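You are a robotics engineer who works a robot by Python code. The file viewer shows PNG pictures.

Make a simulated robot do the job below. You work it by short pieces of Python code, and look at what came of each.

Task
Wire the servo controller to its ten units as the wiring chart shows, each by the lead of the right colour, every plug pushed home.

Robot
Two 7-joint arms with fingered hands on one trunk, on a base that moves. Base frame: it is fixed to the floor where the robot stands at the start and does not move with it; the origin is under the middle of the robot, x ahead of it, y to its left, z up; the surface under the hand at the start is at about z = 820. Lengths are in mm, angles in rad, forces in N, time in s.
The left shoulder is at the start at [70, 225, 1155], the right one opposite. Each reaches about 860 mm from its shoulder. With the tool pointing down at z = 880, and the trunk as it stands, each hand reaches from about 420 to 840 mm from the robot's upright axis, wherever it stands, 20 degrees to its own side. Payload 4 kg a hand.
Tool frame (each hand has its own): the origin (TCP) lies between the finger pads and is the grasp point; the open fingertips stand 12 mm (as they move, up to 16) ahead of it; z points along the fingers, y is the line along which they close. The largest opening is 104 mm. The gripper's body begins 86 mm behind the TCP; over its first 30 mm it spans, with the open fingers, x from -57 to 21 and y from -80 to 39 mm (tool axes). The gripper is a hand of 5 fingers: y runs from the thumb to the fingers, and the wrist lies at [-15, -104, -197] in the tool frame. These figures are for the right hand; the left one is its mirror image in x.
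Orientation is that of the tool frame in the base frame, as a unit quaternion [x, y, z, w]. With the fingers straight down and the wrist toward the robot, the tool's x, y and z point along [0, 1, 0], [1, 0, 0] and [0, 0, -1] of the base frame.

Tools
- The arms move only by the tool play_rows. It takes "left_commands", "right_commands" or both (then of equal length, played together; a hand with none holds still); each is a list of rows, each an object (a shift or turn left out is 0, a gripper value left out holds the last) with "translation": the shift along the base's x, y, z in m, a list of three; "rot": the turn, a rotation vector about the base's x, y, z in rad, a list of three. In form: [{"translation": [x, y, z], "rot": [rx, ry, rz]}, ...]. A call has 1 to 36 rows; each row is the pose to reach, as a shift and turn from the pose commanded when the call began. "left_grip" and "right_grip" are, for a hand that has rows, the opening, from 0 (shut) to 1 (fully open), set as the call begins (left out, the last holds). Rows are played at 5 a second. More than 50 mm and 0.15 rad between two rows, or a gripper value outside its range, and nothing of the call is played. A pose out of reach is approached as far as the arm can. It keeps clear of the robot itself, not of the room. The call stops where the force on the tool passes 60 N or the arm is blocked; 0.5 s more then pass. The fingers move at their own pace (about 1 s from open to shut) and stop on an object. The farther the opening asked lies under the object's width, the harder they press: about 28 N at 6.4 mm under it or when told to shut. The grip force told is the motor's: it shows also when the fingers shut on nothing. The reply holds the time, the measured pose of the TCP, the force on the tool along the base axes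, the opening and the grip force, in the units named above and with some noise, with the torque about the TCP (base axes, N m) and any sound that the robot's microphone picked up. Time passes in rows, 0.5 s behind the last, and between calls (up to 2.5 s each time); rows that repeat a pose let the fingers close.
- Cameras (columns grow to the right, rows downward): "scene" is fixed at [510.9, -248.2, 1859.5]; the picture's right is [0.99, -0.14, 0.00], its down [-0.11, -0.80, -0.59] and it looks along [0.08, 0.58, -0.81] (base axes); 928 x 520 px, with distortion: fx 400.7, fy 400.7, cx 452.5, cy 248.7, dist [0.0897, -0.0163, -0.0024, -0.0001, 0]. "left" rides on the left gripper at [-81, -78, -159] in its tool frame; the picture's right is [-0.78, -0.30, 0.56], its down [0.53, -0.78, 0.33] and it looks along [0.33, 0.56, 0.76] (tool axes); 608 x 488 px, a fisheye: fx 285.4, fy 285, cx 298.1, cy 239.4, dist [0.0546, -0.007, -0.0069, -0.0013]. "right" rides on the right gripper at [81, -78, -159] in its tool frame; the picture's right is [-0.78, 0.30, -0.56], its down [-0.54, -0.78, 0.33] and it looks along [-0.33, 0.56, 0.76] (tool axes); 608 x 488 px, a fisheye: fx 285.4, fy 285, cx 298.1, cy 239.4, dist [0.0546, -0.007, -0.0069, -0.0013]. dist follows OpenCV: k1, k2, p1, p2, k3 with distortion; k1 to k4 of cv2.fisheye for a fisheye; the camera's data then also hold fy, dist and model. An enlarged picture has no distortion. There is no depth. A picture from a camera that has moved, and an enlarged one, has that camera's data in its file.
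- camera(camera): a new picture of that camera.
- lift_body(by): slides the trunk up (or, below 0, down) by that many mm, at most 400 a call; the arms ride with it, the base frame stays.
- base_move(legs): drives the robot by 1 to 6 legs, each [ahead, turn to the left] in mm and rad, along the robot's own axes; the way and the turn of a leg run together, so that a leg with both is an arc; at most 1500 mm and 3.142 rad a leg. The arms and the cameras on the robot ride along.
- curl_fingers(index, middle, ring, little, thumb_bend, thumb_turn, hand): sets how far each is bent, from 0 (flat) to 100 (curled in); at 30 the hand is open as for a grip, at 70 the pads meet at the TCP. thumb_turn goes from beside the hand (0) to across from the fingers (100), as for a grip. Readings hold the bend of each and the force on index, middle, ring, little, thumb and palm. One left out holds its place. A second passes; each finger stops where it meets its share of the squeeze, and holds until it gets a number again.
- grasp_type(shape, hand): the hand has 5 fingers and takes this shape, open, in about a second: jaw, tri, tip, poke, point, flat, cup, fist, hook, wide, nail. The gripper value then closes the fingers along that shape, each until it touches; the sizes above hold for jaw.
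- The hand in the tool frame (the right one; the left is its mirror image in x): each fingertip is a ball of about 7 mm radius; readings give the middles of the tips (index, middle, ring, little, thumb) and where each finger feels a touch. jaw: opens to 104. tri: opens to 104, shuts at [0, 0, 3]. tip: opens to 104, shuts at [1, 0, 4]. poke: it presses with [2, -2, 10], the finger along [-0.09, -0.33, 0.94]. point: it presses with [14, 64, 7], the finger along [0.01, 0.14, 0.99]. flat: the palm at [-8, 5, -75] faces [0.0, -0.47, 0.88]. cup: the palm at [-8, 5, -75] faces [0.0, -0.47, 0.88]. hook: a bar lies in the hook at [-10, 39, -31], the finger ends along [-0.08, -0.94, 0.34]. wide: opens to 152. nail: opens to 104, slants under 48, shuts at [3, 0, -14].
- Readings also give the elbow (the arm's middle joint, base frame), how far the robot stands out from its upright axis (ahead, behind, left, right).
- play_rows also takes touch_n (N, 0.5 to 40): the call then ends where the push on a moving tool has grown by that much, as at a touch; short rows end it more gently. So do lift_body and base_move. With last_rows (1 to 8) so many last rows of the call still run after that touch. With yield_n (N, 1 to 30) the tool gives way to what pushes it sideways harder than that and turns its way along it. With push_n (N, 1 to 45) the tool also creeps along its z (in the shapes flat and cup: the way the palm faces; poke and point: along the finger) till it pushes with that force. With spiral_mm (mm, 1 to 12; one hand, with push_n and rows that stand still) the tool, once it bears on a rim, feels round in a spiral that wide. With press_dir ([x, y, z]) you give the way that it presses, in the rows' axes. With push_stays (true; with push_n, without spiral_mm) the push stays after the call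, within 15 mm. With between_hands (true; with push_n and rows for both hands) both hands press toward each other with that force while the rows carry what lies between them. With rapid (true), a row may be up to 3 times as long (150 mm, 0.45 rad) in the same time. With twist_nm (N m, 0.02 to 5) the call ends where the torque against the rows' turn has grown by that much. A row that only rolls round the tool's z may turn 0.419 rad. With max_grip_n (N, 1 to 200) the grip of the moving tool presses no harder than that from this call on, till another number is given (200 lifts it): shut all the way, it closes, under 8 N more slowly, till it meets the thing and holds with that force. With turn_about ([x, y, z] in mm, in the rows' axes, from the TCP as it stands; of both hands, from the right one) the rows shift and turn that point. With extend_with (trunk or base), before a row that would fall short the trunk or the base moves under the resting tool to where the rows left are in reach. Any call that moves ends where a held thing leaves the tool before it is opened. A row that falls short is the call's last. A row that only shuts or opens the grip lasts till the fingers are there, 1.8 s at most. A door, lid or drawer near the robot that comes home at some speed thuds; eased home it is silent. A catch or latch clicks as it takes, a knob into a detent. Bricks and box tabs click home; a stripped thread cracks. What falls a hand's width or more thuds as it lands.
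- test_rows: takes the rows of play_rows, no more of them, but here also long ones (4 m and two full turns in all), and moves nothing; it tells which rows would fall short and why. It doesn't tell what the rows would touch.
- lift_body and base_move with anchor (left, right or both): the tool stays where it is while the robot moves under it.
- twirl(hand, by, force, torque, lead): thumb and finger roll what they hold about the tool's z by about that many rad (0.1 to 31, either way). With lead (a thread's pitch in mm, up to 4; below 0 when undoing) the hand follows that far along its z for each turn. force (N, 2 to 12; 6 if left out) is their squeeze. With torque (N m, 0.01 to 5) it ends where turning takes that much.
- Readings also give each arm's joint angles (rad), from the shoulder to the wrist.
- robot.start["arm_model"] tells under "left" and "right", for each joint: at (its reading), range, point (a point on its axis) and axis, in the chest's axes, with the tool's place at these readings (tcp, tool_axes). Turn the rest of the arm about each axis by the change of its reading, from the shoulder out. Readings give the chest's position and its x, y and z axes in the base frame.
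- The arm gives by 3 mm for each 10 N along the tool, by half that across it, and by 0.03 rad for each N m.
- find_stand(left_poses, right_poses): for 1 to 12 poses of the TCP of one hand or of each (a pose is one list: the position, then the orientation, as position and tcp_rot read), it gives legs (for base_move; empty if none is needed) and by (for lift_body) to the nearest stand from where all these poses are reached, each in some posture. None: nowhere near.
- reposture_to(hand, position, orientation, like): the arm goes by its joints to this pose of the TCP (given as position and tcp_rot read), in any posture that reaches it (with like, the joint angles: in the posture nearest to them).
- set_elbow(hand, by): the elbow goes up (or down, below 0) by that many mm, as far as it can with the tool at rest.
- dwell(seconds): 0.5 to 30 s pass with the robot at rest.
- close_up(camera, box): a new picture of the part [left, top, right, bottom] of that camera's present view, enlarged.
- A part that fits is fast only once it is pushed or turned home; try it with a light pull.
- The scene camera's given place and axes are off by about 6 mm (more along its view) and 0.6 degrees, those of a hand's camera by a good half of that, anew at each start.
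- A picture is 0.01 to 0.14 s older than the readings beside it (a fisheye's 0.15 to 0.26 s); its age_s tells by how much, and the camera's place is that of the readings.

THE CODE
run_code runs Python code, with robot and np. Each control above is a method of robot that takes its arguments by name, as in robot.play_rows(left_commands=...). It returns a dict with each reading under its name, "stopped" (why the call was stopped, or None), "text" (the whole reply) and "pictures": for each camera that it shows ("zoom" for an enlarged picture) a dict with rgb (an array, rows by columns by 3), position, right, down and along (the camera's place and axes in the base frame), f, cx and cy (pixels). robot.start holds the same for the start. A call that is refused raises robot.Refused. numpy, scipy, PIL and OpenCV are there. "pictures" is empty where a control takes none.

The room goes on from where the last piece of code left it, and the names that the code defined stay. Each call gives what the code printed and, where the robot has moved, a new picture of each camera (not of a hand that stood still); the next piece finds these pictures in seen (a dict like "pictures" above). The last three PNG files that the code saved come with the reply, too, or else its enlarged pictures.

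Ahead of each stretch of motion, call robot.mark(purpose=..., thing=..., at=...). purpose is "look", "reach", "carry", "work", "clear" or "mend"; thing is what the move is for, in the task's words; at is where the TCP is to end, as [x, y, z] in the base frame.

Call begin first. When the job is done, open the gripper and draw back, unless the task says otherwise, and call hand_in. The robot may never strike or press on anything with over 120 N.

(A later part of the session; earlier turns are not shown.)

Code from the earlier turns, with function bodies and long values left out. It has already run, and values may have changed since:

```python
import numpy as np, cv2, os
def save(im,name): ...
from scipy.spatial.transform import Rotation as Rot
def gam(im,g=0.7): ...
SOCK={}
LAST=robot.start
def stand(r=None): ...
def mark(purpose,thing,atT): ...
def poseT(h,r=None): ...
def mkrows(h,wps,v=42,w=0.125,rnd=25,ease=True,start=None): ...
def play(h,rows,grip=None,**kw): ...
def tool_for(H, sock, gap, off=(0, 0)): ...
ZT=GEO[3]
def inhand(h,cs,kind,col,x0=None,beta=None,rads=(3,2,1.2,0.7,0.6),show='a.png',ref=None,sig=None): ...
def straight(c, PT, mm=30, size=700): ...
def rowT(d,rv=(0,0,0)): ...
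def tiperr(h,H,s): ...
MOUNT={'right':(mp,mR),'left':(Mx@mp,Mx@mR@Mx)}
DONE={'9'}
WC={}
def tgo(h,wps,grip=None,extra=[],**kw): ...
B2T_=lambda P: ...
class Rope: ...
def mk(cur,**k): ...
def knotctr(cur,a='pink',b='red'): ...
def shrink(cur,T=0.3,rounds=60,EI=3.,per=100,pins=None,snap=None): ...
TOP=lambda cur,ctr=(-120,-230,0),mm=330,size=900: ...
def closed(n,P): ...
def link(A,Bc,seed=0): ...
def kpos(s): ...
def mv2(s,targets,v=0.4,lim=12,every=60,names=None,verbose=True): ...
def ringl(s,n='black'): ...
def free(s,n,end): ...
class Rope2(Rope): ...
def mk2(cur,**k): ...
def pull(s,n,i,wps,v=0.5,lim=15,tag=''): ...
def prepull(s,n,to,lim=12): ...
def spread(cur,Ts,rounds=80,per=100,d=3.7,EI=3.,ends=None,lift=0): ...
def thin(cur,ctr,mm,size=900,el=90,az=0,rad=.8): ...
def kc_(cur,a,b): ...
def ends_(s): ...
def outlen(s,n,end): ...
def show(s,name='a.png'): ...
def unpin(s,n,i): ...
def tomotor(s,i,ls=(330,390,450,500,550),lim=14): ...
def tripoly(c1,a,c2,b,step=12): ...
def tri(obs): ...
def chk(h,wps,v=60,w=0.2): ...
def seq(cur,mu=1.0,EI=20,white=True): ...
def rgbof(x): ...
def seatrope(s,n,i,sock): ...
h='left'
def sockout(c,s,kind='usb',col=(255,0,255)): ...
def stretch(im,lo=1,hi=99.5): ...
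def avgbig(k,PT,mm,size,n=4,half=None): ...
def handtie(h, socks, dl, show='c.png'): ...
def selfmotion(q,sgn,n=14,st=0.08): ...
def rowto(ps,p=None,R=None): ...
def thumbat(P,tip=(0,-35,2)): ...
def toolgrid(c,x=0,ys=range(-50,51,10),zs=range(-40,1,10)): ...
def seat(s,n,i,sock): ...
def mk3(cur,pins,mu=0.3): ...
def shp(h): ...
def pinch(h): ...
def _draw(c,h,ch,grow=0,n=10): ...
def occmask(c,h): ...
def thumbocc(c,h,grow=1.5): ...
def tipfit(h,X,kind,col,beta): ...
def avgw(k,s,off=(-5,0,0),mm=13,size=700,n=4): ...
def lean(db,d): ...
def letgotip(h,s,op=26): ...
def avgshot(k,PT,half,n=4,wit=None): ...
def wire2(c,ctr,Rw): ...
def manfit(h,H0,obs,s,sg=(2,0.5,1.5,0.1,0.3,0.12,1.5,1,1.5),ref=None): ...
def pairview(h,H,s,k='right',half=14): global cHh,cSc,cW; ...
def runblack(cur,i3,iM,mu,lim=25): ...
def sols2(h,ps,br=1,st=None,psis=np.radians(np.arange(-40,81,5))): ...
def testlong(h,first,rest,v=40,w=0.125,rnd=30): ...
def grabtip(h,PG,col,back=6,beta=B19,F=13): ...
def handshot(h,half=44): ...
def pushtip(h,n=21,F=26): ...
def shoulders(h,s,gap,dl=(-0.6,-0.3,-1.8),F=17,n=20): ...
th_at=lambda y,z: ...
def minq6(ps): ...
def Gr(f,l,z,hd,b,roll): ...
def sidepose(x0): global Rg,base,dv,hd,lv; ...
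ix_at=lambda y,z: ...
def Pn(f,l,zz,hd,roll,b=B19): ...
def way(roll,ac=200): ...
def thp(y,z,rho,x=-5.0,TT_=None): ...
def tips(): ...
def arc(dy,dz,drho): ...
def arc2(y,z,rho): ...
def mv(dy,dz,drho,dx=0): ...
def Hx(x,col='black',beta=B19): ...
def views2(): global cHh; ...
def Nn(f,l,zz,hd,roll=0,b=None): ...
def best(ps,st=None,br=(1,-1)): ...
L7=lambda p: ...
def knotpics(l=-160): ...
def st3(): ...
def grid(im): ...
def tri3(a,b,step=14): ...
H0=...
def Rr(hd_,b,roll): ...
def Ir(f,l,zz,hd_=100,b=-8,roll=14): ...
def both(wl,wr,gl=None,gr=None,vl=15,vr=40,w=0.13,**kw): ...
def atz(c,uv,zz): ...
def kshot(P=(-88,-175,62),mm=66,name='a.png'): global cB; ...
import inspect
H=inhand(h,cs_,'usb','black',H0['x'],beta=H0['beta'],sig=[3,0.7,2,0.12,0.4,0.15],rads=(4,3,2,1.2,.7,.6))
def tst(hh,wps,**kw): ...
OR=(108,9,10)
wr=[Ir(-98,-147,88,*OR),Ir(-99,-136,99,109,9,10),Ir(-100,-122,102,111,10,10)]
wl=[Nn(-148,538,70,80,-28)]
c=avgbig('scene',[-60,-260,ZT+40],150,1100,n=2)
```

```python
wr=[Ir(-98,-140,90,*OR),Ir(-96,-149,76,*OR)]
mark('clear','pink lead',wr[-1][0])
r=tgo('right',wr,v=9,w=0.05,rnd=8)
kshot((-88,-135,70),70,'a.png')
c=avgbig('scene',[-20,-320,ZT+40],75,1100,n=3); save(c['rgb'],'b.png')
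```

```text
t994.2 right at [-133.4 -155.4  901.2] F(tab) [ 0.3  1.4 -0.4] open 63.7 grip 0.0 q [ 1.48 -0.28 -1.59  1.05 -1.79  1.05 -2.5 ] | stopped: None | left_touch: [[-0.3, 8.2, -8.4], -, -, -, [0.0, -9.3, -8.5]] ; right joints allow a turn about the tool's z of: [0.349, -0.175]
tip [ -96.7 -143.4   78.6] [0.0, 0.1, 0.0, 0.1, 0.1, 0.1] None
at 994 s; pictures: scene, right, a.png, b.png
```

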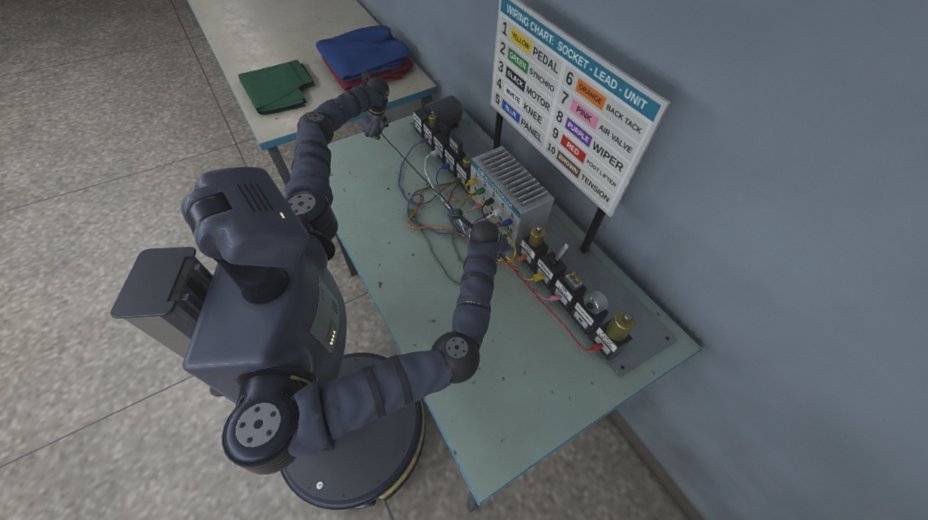

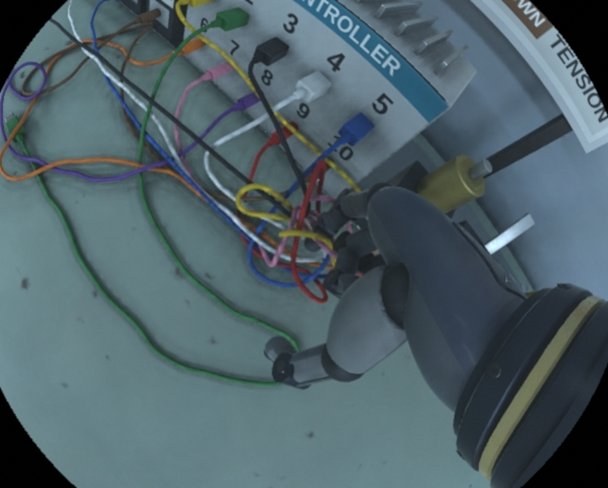

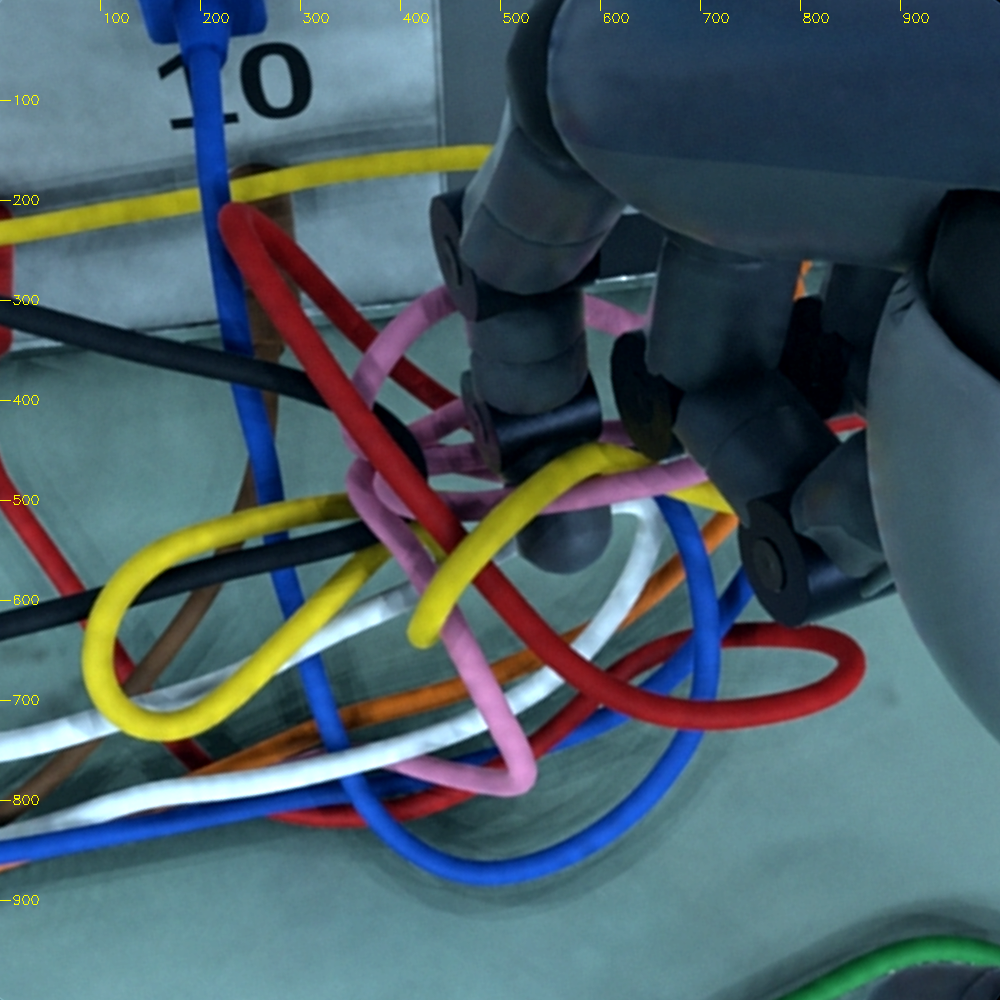

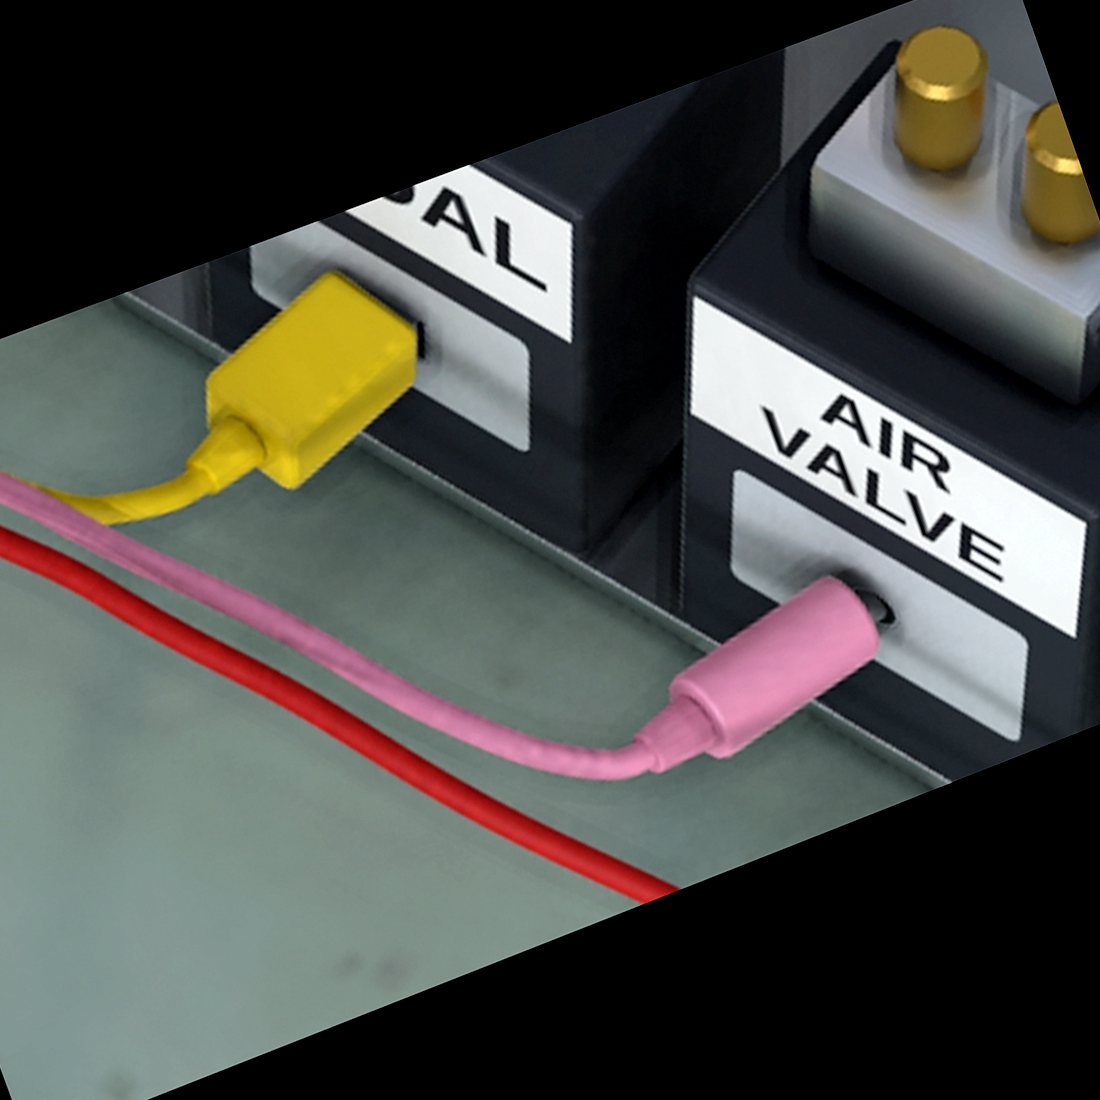

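```python
p,R=poseT('right')
wr=[(p+[-2,-2,-2],R),(p+[-2,-2,-2.5],R),(p+[0,-3,12],R),(p+[-2,-4,35],R)]
mark('clear','pink lead',wr[-1][0])
rows=[rowT('right',*w) for w in [(p+[-1,-1,-1],R),(p+[-2,-2,-2],R),(p+[-1,-2,-2],R),(p+[0,-3,3],R),(p+[0,-3,9],R),(p+[0,-3,15],R),(p+[-1,-4,21],R),(p+[-1,-4,27],R),(p+[-2,-4,33],R)]] if False else None
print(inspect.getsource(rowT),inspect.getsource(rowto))
```

```text
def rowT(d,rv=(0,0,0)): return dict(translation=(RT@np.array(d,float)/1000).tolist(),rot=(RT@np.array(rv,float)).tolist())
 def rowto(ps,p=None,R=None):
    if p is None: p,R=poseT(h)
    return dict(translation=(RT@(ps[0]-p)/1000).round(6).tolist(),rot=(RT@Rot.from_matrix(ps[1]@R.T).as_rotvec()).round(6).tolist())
at 994 s; pictures: none, as the robot has not moved
```

```python
rows=[rowT(d) for d in [(-1,-1,-1),(-2,-2,-2),(-1,-2,-2),(0,-3,2),(0,-3,7),(0,-3,12),(-1,-4,17),(-1,-4,22)]]
mark('clear','pink lead',p+[-1,-4,22])
r=play('right',rows,1.0,touch_n=4)
kshot((-88,-135,70),80,'a.png')
```

```text
t996.2 right at [-135.  -159.9  923.6] F(tab) [0.3 0.4 0.1] open 102.5 grip 0.0 q [ 1.52 -0.26 -1.57  1.08 -1.77  1.09 -2.49] | stopped: None | left_touch: [[-1.5, 7.8, -10.2], -, -, -, [0.6, -8.8, -10.4]] ; right joints allow a turn about the tool's z of: [0.349, -0.349]
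tip [ -83.7 -142.4   91.3] [0.1, 0.0, 0.0, 0.0, 0.1, 0.0] None
at 996 s; pictures: scene, right, a.png
```

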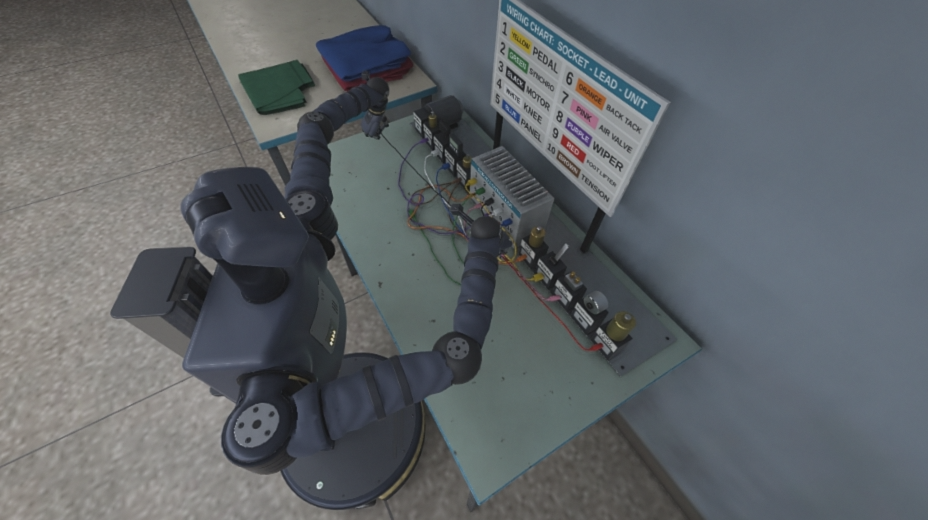

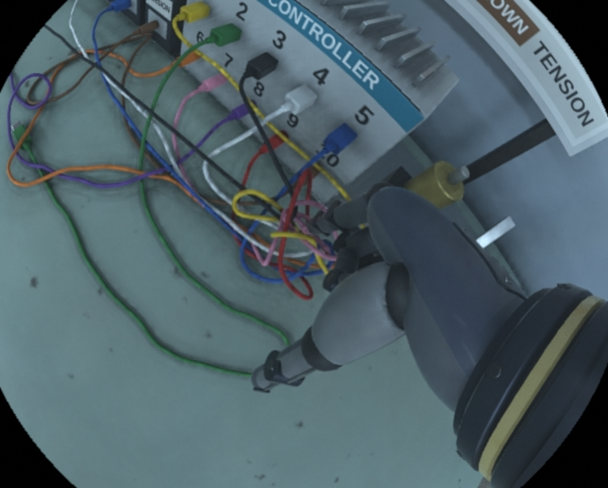

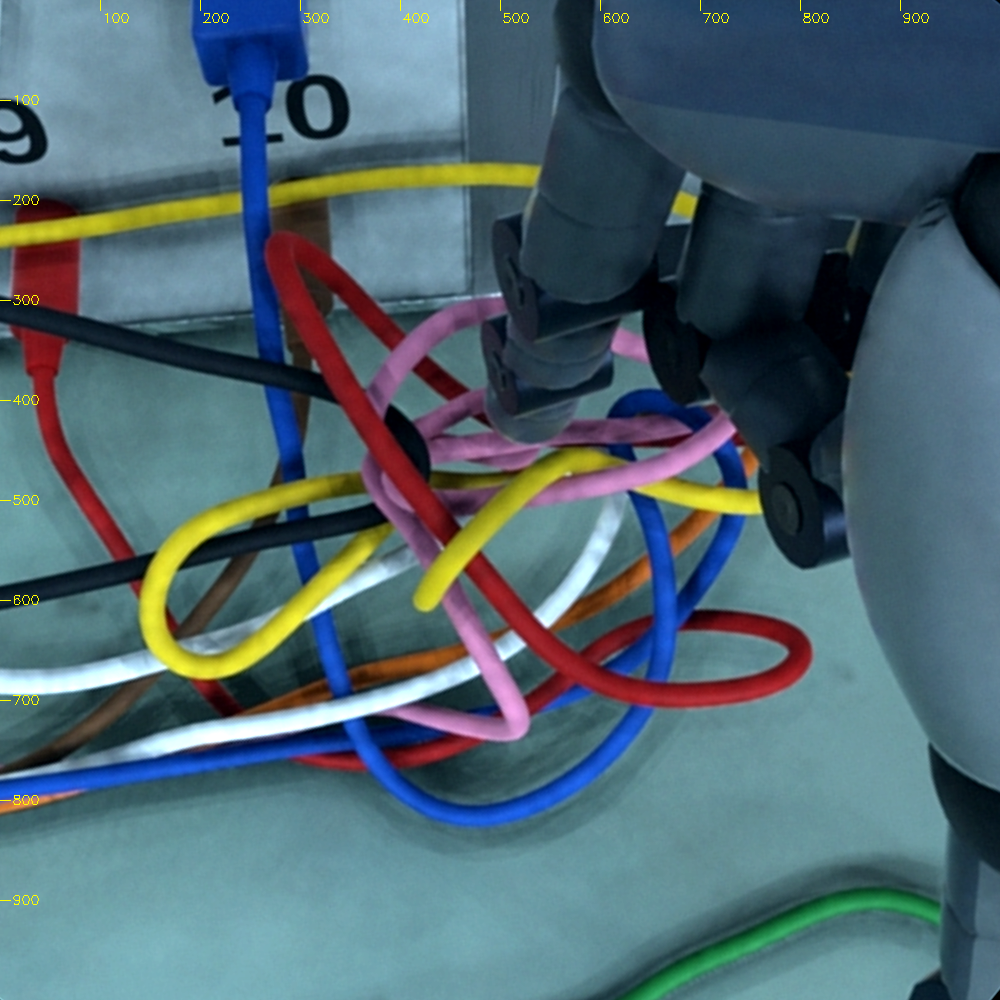

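```python
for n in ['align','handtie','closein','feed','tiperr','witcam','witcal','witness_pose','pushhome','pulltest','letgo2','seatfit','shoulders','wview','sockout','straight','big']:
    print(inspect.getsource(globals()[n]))
print(B2T_(robot.start['pictures']['scene']['position']), stand())
```

```text
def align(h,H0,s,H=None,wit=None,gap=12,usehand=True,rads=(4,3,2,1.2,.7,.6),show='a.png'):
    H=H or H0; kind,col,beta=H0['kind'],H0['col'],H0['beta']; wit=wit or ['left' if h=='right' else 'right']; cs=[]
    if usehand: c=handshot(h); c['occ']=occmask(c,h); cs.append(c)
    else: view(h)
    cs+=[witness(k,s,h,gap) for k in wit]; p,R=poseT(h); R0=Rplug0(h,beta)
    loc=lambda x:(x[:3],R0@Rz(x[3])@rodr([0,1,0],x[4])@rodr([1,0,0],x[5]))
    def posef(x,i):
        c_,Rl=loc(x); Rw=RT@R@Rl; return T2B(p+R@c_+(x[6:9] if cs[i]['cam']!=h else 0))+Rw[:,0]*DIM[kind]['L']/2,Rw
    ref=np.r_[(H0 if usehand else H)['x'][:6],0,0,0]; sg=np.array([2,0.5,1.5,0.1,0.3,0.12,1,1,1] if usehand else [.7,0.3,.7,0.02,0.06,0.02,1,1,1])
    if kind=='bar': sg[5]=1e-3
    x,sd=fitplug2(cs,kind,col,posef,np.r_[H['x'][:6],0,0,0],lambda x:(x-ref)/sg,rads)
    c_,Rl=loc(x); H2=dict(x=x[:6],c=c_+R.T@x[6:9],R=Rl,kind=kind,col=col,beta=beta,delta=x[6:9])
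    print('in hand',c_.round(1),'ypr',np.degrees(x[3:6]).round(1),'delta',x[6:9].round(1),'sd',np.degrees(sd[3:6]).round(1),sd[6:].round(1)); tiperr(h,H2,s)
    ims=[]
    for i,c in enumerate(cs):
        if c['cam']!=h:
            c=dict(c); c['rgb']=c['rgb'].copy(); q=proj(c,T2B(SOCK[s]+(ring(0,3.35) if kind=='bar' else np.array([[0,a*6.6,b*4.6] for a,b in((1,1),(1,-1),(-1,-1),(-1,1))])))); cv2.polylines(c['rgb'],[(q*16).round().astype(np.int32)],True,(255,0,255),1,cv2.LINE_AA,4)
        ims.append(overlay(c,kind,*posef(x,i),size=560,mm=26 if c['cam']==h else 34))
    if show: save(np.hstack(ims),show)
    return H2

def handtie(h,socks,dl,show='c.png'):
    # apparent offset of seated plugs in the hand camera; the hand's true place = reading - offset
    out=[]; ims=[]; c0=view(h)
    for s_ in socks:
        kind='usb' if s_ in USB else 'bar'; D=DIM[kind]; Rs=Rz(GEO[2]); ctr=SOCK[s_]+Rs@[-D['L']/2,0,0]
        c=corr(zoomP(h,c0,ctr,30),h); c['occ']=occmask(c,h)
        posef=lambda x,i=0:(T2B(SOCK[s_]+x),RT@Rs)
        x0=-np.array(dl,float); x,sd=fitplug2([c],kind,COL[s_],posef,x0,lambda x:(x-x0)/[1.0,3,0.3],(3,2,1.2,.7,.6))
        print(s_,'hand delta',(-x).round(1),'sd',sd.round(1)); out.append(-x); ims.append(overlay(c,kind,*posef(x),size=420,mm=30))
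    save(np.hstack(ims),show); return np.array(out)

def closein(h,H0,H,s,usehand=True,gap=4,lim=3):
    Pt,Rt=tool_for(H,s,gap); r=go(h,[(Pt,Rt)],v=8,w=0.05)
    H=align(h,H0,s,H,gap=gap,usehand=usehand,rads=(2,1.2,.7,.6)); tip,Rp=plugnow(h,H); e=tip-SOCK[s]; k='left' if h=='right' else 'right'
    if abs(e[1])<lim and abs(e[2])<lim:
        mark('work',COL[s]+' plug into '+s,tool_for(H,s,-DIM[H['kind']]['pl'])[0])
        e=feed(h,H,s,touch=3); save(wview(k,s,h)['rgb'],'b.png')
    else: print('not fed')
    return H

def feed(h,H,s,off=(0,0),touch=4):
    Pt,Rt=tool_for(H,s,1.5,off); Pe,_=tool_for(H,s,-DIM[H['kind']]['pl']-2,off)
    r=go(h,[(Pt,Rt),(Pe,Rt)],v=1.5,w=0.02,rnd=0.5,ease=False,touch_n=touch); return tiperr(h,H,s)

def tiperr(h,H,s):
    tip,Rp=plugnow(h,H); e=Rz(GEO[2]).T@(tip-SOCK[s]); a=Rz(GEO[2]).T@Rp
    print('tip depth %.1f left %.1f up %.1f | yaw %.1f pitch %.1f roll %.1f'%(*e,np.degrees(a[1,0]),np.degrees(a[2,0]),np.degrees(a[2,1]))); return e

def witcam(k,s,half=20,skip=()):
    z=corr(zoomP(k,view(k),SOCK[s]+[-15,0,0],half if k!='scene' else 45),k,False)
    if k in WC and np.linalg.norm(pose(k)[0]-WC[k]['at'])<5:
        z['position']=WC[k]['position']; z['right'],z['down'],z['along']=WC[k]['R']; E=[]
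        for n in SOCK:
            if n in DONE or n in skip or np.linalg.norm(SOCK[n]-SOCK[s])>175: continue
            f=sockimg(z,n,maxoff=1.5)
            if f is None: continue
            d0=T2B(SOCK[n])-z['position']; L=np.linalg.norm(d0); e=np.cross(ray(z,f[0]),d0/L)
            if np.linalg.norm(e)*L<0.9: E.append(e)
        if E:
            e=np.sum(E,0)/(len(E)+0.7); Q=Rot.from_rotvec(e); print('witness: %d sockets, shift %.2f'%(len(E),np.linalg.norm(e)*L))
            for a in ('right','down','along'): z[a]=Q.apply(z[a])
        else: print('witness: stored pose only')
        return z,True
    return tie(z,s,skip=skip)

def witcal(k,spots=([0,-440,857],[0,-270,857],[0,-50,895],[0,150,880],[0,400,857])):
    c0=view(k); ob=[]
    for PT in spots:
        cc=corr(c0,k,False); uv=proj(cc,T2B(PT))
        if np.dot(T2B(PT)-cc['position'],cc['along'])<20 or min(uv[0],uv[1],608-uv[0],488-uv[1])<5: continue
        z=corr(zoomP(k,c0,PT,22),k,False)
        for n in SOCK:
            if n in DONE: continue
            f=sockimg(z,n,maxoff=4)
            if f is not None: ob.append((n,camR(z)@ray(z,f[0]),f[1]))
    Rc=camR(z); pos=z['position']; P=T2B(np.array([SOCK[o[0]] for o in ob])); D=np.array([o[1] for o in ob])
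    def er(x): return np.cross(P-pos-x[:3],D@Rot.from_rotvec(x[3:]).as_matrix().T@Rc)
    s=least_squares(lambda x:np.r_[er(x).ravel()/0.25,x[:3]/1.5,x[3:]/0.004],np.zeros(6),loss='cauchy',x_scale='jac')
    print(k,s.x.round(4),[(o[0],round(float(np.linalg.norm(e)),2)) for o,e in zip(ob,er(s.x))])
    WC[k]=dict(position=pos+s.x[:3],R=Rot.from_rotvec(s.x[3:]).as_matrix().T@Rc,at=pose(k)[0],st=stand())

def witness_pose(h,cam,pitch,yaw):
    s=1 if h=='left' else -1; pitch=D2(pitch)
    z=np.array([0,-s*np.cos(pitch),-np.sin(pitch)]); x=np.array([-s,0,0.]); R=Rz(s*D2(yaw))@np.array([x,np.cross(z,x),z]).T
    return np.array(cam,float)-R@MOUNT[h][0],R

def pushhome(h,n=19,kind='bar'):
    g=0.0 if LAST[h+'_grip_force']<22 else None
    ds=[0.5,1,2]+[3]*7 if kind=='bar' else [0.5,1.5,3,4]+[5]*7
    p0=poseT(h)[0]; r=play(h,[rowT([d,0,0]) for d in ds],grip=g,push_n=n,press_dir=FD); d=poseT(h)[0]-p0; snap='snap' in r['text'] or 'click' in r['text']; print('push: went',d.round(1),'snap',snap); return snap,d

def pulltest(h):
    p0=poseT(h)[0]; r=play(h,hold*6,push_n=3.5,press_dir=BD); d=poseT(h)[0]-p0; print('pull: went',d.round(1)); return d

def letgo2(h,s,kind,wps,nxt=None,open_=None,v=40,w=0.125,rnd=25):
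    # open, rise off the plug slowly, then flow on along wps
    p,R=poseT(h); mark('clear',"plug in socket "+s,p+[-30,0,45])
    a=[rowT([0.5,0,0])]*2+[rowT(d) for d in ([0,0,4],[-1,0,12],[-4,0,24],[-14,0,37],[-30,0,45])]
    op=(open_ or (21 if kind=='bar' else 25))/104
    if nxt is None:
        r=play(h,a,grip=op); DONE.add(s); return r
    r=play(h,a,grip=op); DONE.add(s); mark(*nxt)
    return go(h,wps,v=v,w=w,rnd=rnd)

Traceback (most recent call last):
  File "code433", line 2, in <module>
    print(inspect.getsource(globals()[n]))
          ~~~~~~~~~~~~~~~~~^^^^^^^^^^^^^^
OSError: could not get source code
at 996 s; pictures: none, as the robot has not moved
```

```python
print(B2T_(robot.start['pictures']['scene']['position']), stand(), DONE, MOUNT['right'])
print(LAST['right_joint angles'],LAST['right_elbow'])
```

```text
[-540.113 -685.379 1859.5  ] [-690.075 -172.699   -0.467 1150.2  ] {'8', '4', '6', 'PANEL', 'BACK', '2', '3', '9', '10', '5', '7', 'TENS', '1', 'KNEE', 'FOOT', 'AIR', 'WIPER', 'PEDAL'} (array([  80.987,  -77.769, -159.003]), array([[-0.776,  0.296, -0.557],
       [-0.535, -0.776,  0.333],
       [-0.333,  0.556,  0.761]]))
[1.52, -0.265, -1.567, 1.077, -1.77, 1.086, -2.492] [550.9, 19.4, 1132.8]
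at 996 s; pictures: none, as the robot has not moved
```

```python
p,R=poseT('right'); print(p,R)
Rw0=np.array([[.98,-.07,.2],[-.21,-.33,.92],[0,-.94,-.34]]); U,_,Vt=np.linalg.svd(Rw0); Rw0=U@Vt
print(np.degrees(Rot.from_matrix(Rw0@R.T).as_rotvec()), 'cam',np.array([-213,-682,973])+Rw0@MOUNT['right'][0],'along',Rw0@MOUNT['right'][1][2])
def camview(P,Rq,pts):
    o=P+Rq@MOUNT['right'][0]; out=[]
    for X in pts:
        d=MOUNT['right'][1]@(Rq.T@(np.array(X)-o)); th=np.arccos(d[2]/np.linalg.norm(d)); a=np.arctan2(d[1],d[0]); rr=285*th*(1+0.0546*th**2)
        out.append((int(298+rr*np.cos(a)),int(239+rr*np.sin(a))))
    return o.round(0),out
for fr in (0.4,0.55,0.7,1.0):
    Rq=Rot.from_rotvec(Rot.from_matrix(Rw0@R.T).as_rotvec()*fr).as_matrix()@R
    for P in ([-240,-280,975],[-240,-380,975],[-230,-200,990]):
        wps=[(p+[-10,-10,60],R),(np.array(P,float),Rq)]
        rows=mkrows('right',wps); t=robot.test_rows(right_commands=rows)['text']
        print(fr,P,camview(np.array(P,float),Rq,[SOCK['MOTOR'],[-80,-130,ZT+60]]),len(rows),'OK' if 'every row' in t else t[:150])
```

```text
[-135.82  -160.231  922.885] [[-0.292  0.933 -0.209]
 [ 0.943  0.317  0.097]
 [ 0.157 -0.169 -0.973]]
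[  40.504   58.341 -101.656] cam [-159.901 -819.537 1100.094] along [-0.214  0.586 -0.781]
0.4 [-240, -280, 975] (array([-211., -287., 1167.]), [(-44, 132), (176, 128)]) 11 OK
0.4 [-240, -380, 975] (array([-211., -387., 1167.]), [(-59, 138), (108, 134)]) 11 OK
0.4 [-230, -200, 990] (array([-201., -207., 1182.]), [(-25, 133), (244, 139)]) 10 OK
0.55 [-240, -280, 975] (array([-188., -318., 1159.]), [(-39, 218), (148, 151)]) 13 OK
0.55 [-240, -380, 975] (array([-188., -418., 1159.]), [(-49, 228), (90, 177)]) 13 OK
0.55 [-230, -200, 990] (array([-178., -238., 1174.]), [(-22, 213), (216, 140)]) 13 OK
0.7 [-240, -280, 975] (array([-176., -353., 1144.]), [(-5, 291), (131, 183)]) 16 OK
0.7 [-240, -380, 975] (array([-176., -453., 1144.]), [(-10, 302), (90, 222)]) 16 OK
0.7 [-230, -200, 990] (array([-166., -273., 1159.]), [(7, 282), (189, 151)]) 16 OK
1.0 [-240, -280, 975] (array([-187., -418., 1102.]), [(110, 372), (134, 249)]) 21 OK
1.0 [-240, -380, 975] (array([-187., -518., 1102.]), [(112, 382), (131, 293)]) 21 OK
1.0 [-230, -200, 990] (array([-177., -338., 1117.]), [(114, 361), (154, 196)]) 21 OK
at 996 s; pictures: scene
```

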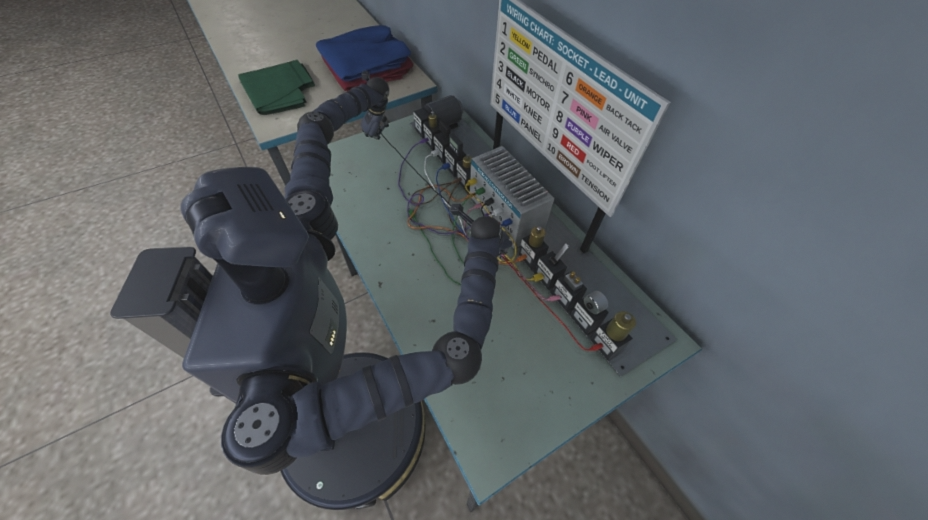

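```python
s='MOTOR'
H=inhand(h,[handshot(h)],'usb','black',H['x'],beta=H0['beta'],sig=[3,0.7,2,0.12,0.4,0.15],rads=(3,2,1.2,.7,.6)); H0=H
pre=tool_for(H,s,15)
wl=[Nn(-122,535,64,52,-14),Nn(-88,525,50,20,-4),pre]
wr=[(p+[-10,-10,60],R),(np.array([-245,-290,968.]),Rw0)]
print(tst('left',wl))
mark('carry','black plug to MOTOR',pre[0])
r=both(wl,wr,gl=0.0,vl=14,vr=40,max_grip_n=28)
```

```text
in hand: centre [ -9.26  -0.96 -10.48] pinch in plug [-7.3 -0.9  2.2] yaw pitch roll [ 0.1 -5.2 -1.2] sd [0.21 0.21 0.4 ] [0.6 0.9 2.6]
OK
t1002.2 left at [-43.4 516.  844. ] F(tab) [ 0.  -0.4  0.6] open 10.3 grip 12.6 q [ 1.4   1.56 -1.93  0.78 -1.89  0.9  -1.54] | stopped: None | left_touch: [[-2.4, 8.5, -10.8], -, -, -, [-0.1, -9.9, -10.8]] ; left joints allow a turn about the tool's z of: [0.698, -0.349] ; right joints allow a turn about the tool's z of: [6.283, -4.189]
t1002.2 right at [-245.9 -288.9  968.2] F(tab) [-0.1  0.2 -0.1] open 102.3 grip 0.1 q [ 1.42  0.44 -1.43  1.76 -1.39  1.17 -0.56] | stopped: None | left_touch: [[-2.4, 8.5, -10.8], -, -, -, [-0.1, -9.9, -10.8]] ; left joints allow a turn about the tool's z of: [0.698, -0.349] ; right joints allow a turn about the tool's z of: [6.283, -4.189]
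at 1002 s; pictures: scene, right, left, a.png
```

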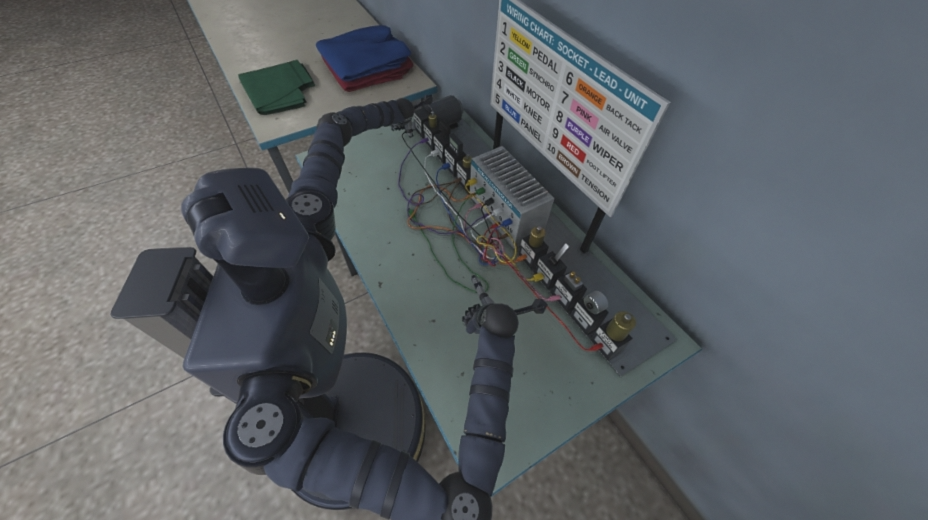

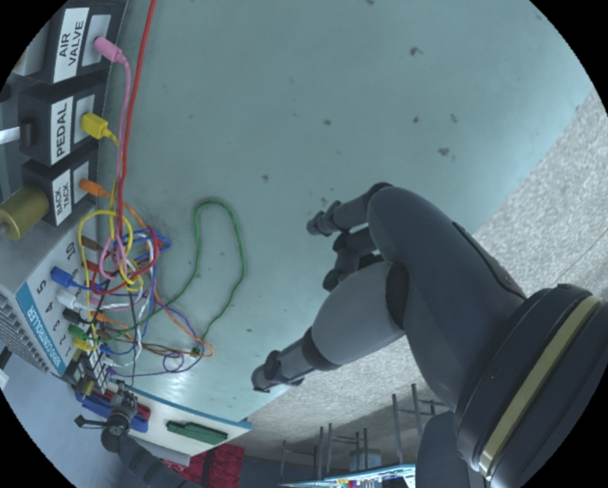

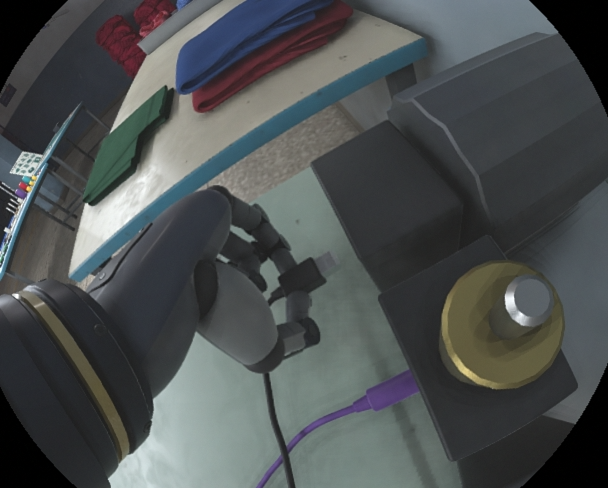

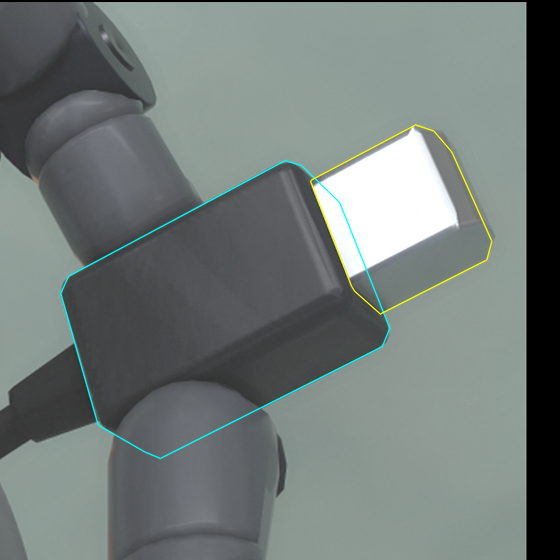

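```python
WC.pop('right',None)
H=inhand(h,[handshot(h)],'usb','black',H0['x'],beta=H0['beta'],sig=[3,0.7,2,0.12,0.4,0.15],rads=(3,2,1.2,.7,.6)); tiperr(h,H,s)
p,R=poseT(h); ctr=p+R@H['c']; Rw=R@H['R']
cW=avgbig('right',ctr+[15,0,0],34,800,n=4,half=14); sockout(cW,s)
cSc=avgbig('scene',ctr+[15,0,0],34,800,n=4,half=14); sockout(cSc,s)
save(np.hstack([wire2(cW,ctr,Rw),wire2(cSc,ctr,Rw)]),'b.png')
dl=handtie(h,['WIPER'],[-0.6,-0.3,-1.8])
```

```text
in hand: centre [-10.    -0.68 -10.51] pinch in plug [-7.4 -0.2  2.6] yaw pitch roll [ 4.3 -5.  -0.7] sd [0.21 0.22 0.42] [0.9 1.6 3.5]
tip depth -12.7 left 0.9 up -0.2 | yaw 4.0 pitch 0.0 roll 0.8
WIPER hand delta [ 0.8  0.8 -1.8] sd [0.1 0.  0.3]
at 1002 s; pictures: a.png, b.png, c.png
```

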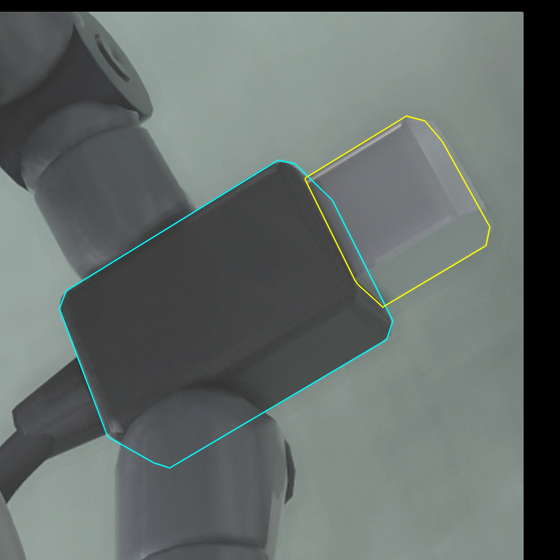

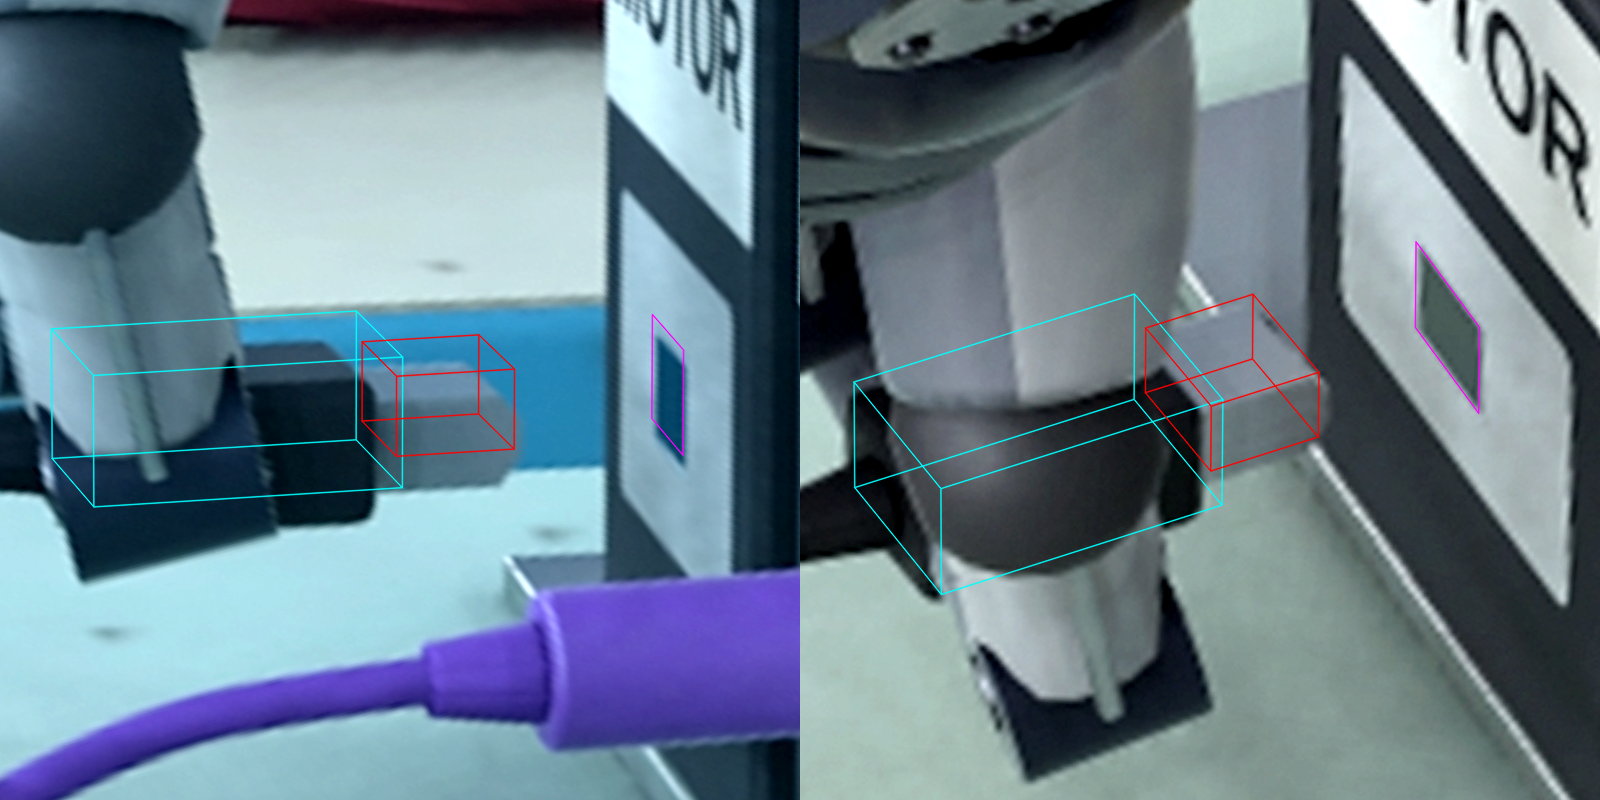

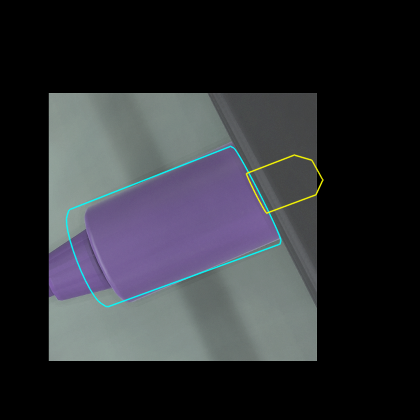

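```python
cW=avgbig('right',ctr+[24,0,0],24,900,n=5,half=11); cSc=avgbig('scene',ctr+[24,0,0],24,900,n=5,half=9)
cHh=straight(handshot(h),ctr+Rw[:,0]*5,24,900); cHh['rgb']=stretch(gam(cHh['rgb'],0.7)).copy()
a=cW['rgb'].copy(); sockout(dict(cW,rgb=a),s); b=cSc['rgb'].copy(); sockout(dict(cSc,rgb=b),s)
save(grid(a),'a.png'); save(grid(b),'b.png'); save(grid(wire2(cHh,ctr,Rw)),'c.png')
```

```text
at 1002 s; pictures: a.png, b.png, c.png
```

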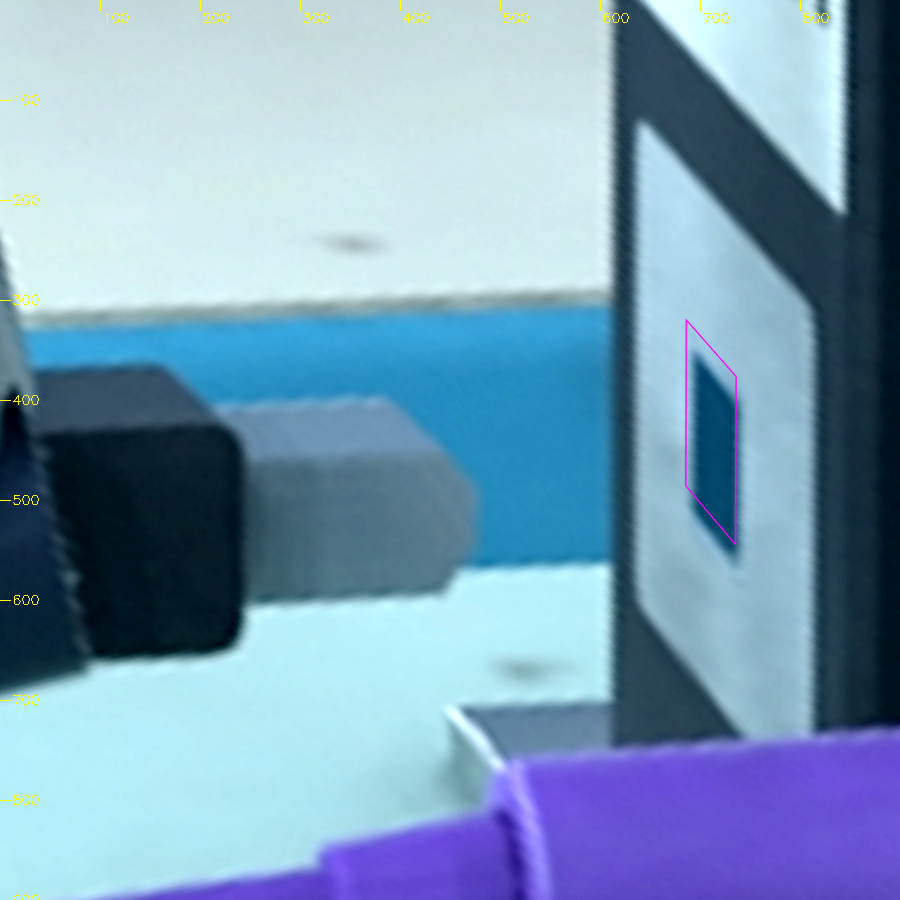

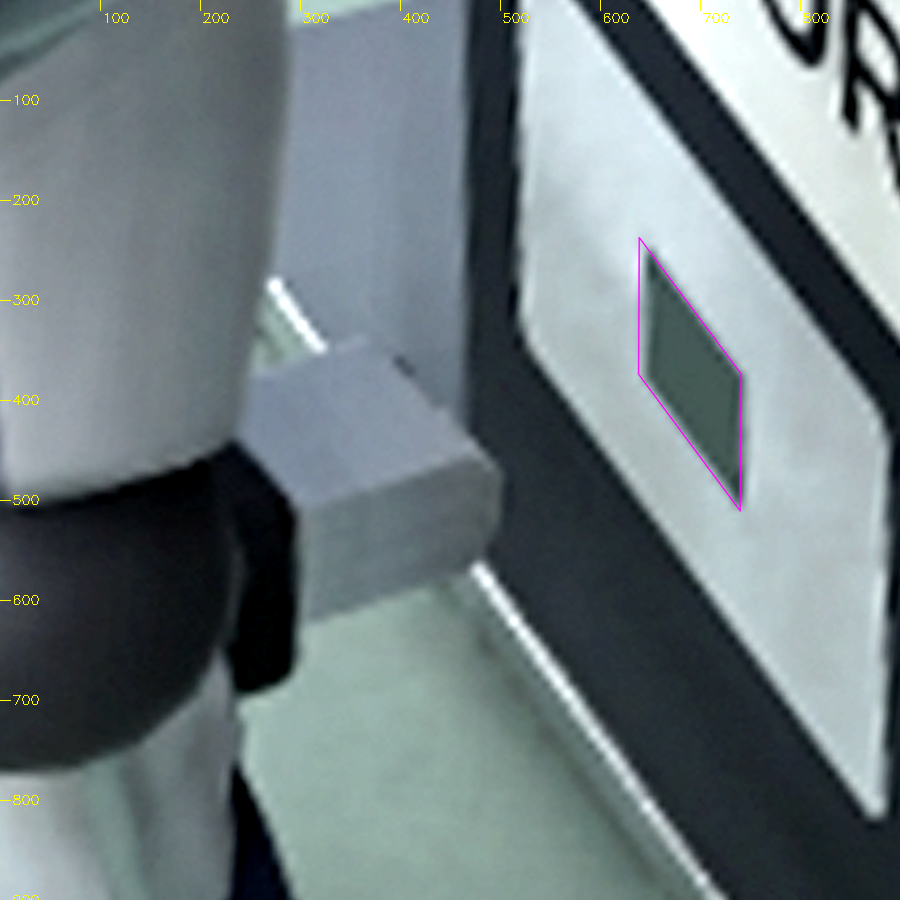

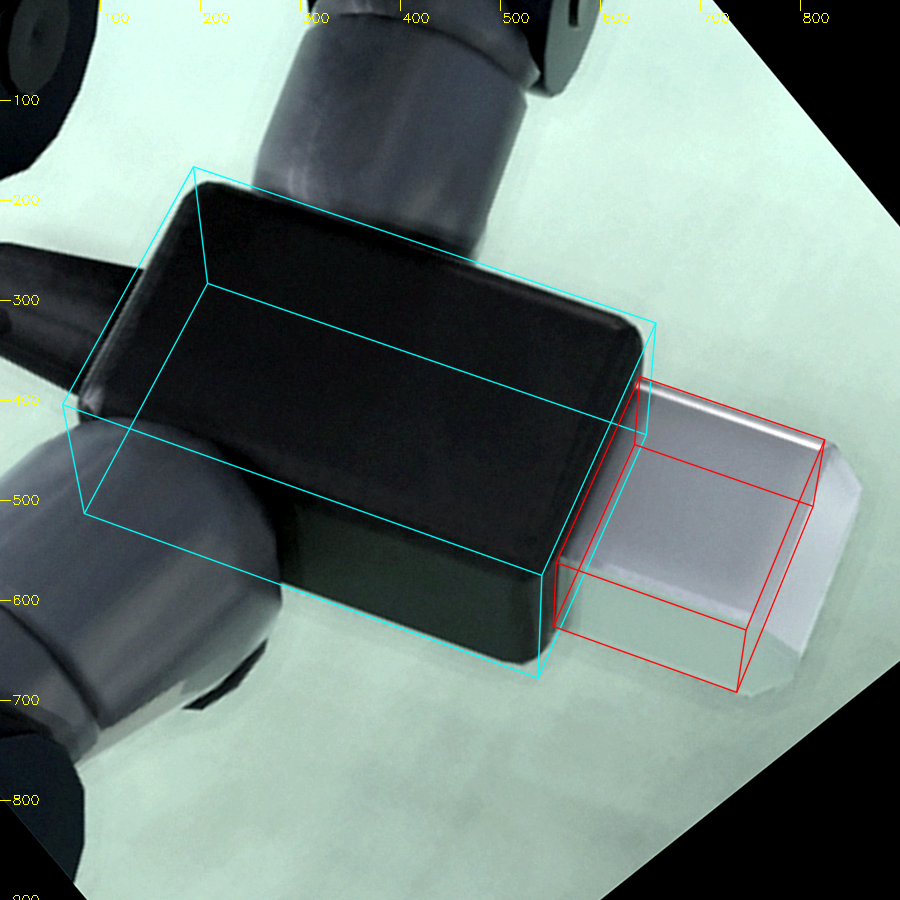

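```python
cW2=dict(cW,cx=cW['cx']+5.5,cy=cW['cy']+24); cS2=dict(cSc,cx=cSc['cx']+6,cy=cSc['cy']+5)
obs=[(cHh,{'b:LT':[(300,205),(580,303)],'b:RB':[(300,591),(490,658)],'b:Bt':[(162,235),(101,350)],'s:LT':[(660,387),(800,436)],'s:RT':[(600,570),(730,615)],'s:RB':[(600,645),(720,688)]}),
     (cW2,{'b:LT':[(70,368),(150,364)],'b:RB':[(120,658),(210,654)],'b:RT':[(100,429),(200,424)],'b:Fr':[(245,480),(245,600)],'s:LT':[(250,403),(370,398)],'s:RT':[(270,458),(410,452)],'s:RB':[(270,603),(420,595)]}),
     (cS2,{'s:RT':[(320,508),(460,462)],'s:RB':[(320,623),(440,583)],'s:LT':[(270,368),(350,341)],'b:Fr':[(298,540),(298,640)]})]
H0=H
H=manfit(h,H0,obs,s,ref=np.r_[H0['x'][:6],0.5,0.5,-1.5])
print(tool_for(H,s,4)[0],poseT(h)[0])
print(tst('left',[tool_for(H,s,4),tool_for(H,s,-25)]))
```

```text
in hand [ -9.7  -0.5 -10. ] ypr [ 5.3 -3.7 -1.6] delta [-1.7  0.4 -0.5] res [-0.1  0.1 -0.1 -0.1  0.   0.   0.1  0.2 -0.3 -0.3  0.1  0.2 -0.  -0.1  0.6  0.6 -0.6 -0.6 -0.3 -0.2 -0.3 -0.3 -0.2 -0.2  0.7  0.6 -0.2 -0.3  0.4  0.3 -0.2 -0.3  0.2  0.3]
tip depth -14.7 left 2.0 up -1.8 | yaw 5.1 pitch -1.2 roll -0.0
[-32.111 516.576 845.429] [-43.001 515.779 844.293]
OK
at 1002 s; pictures: scene
```

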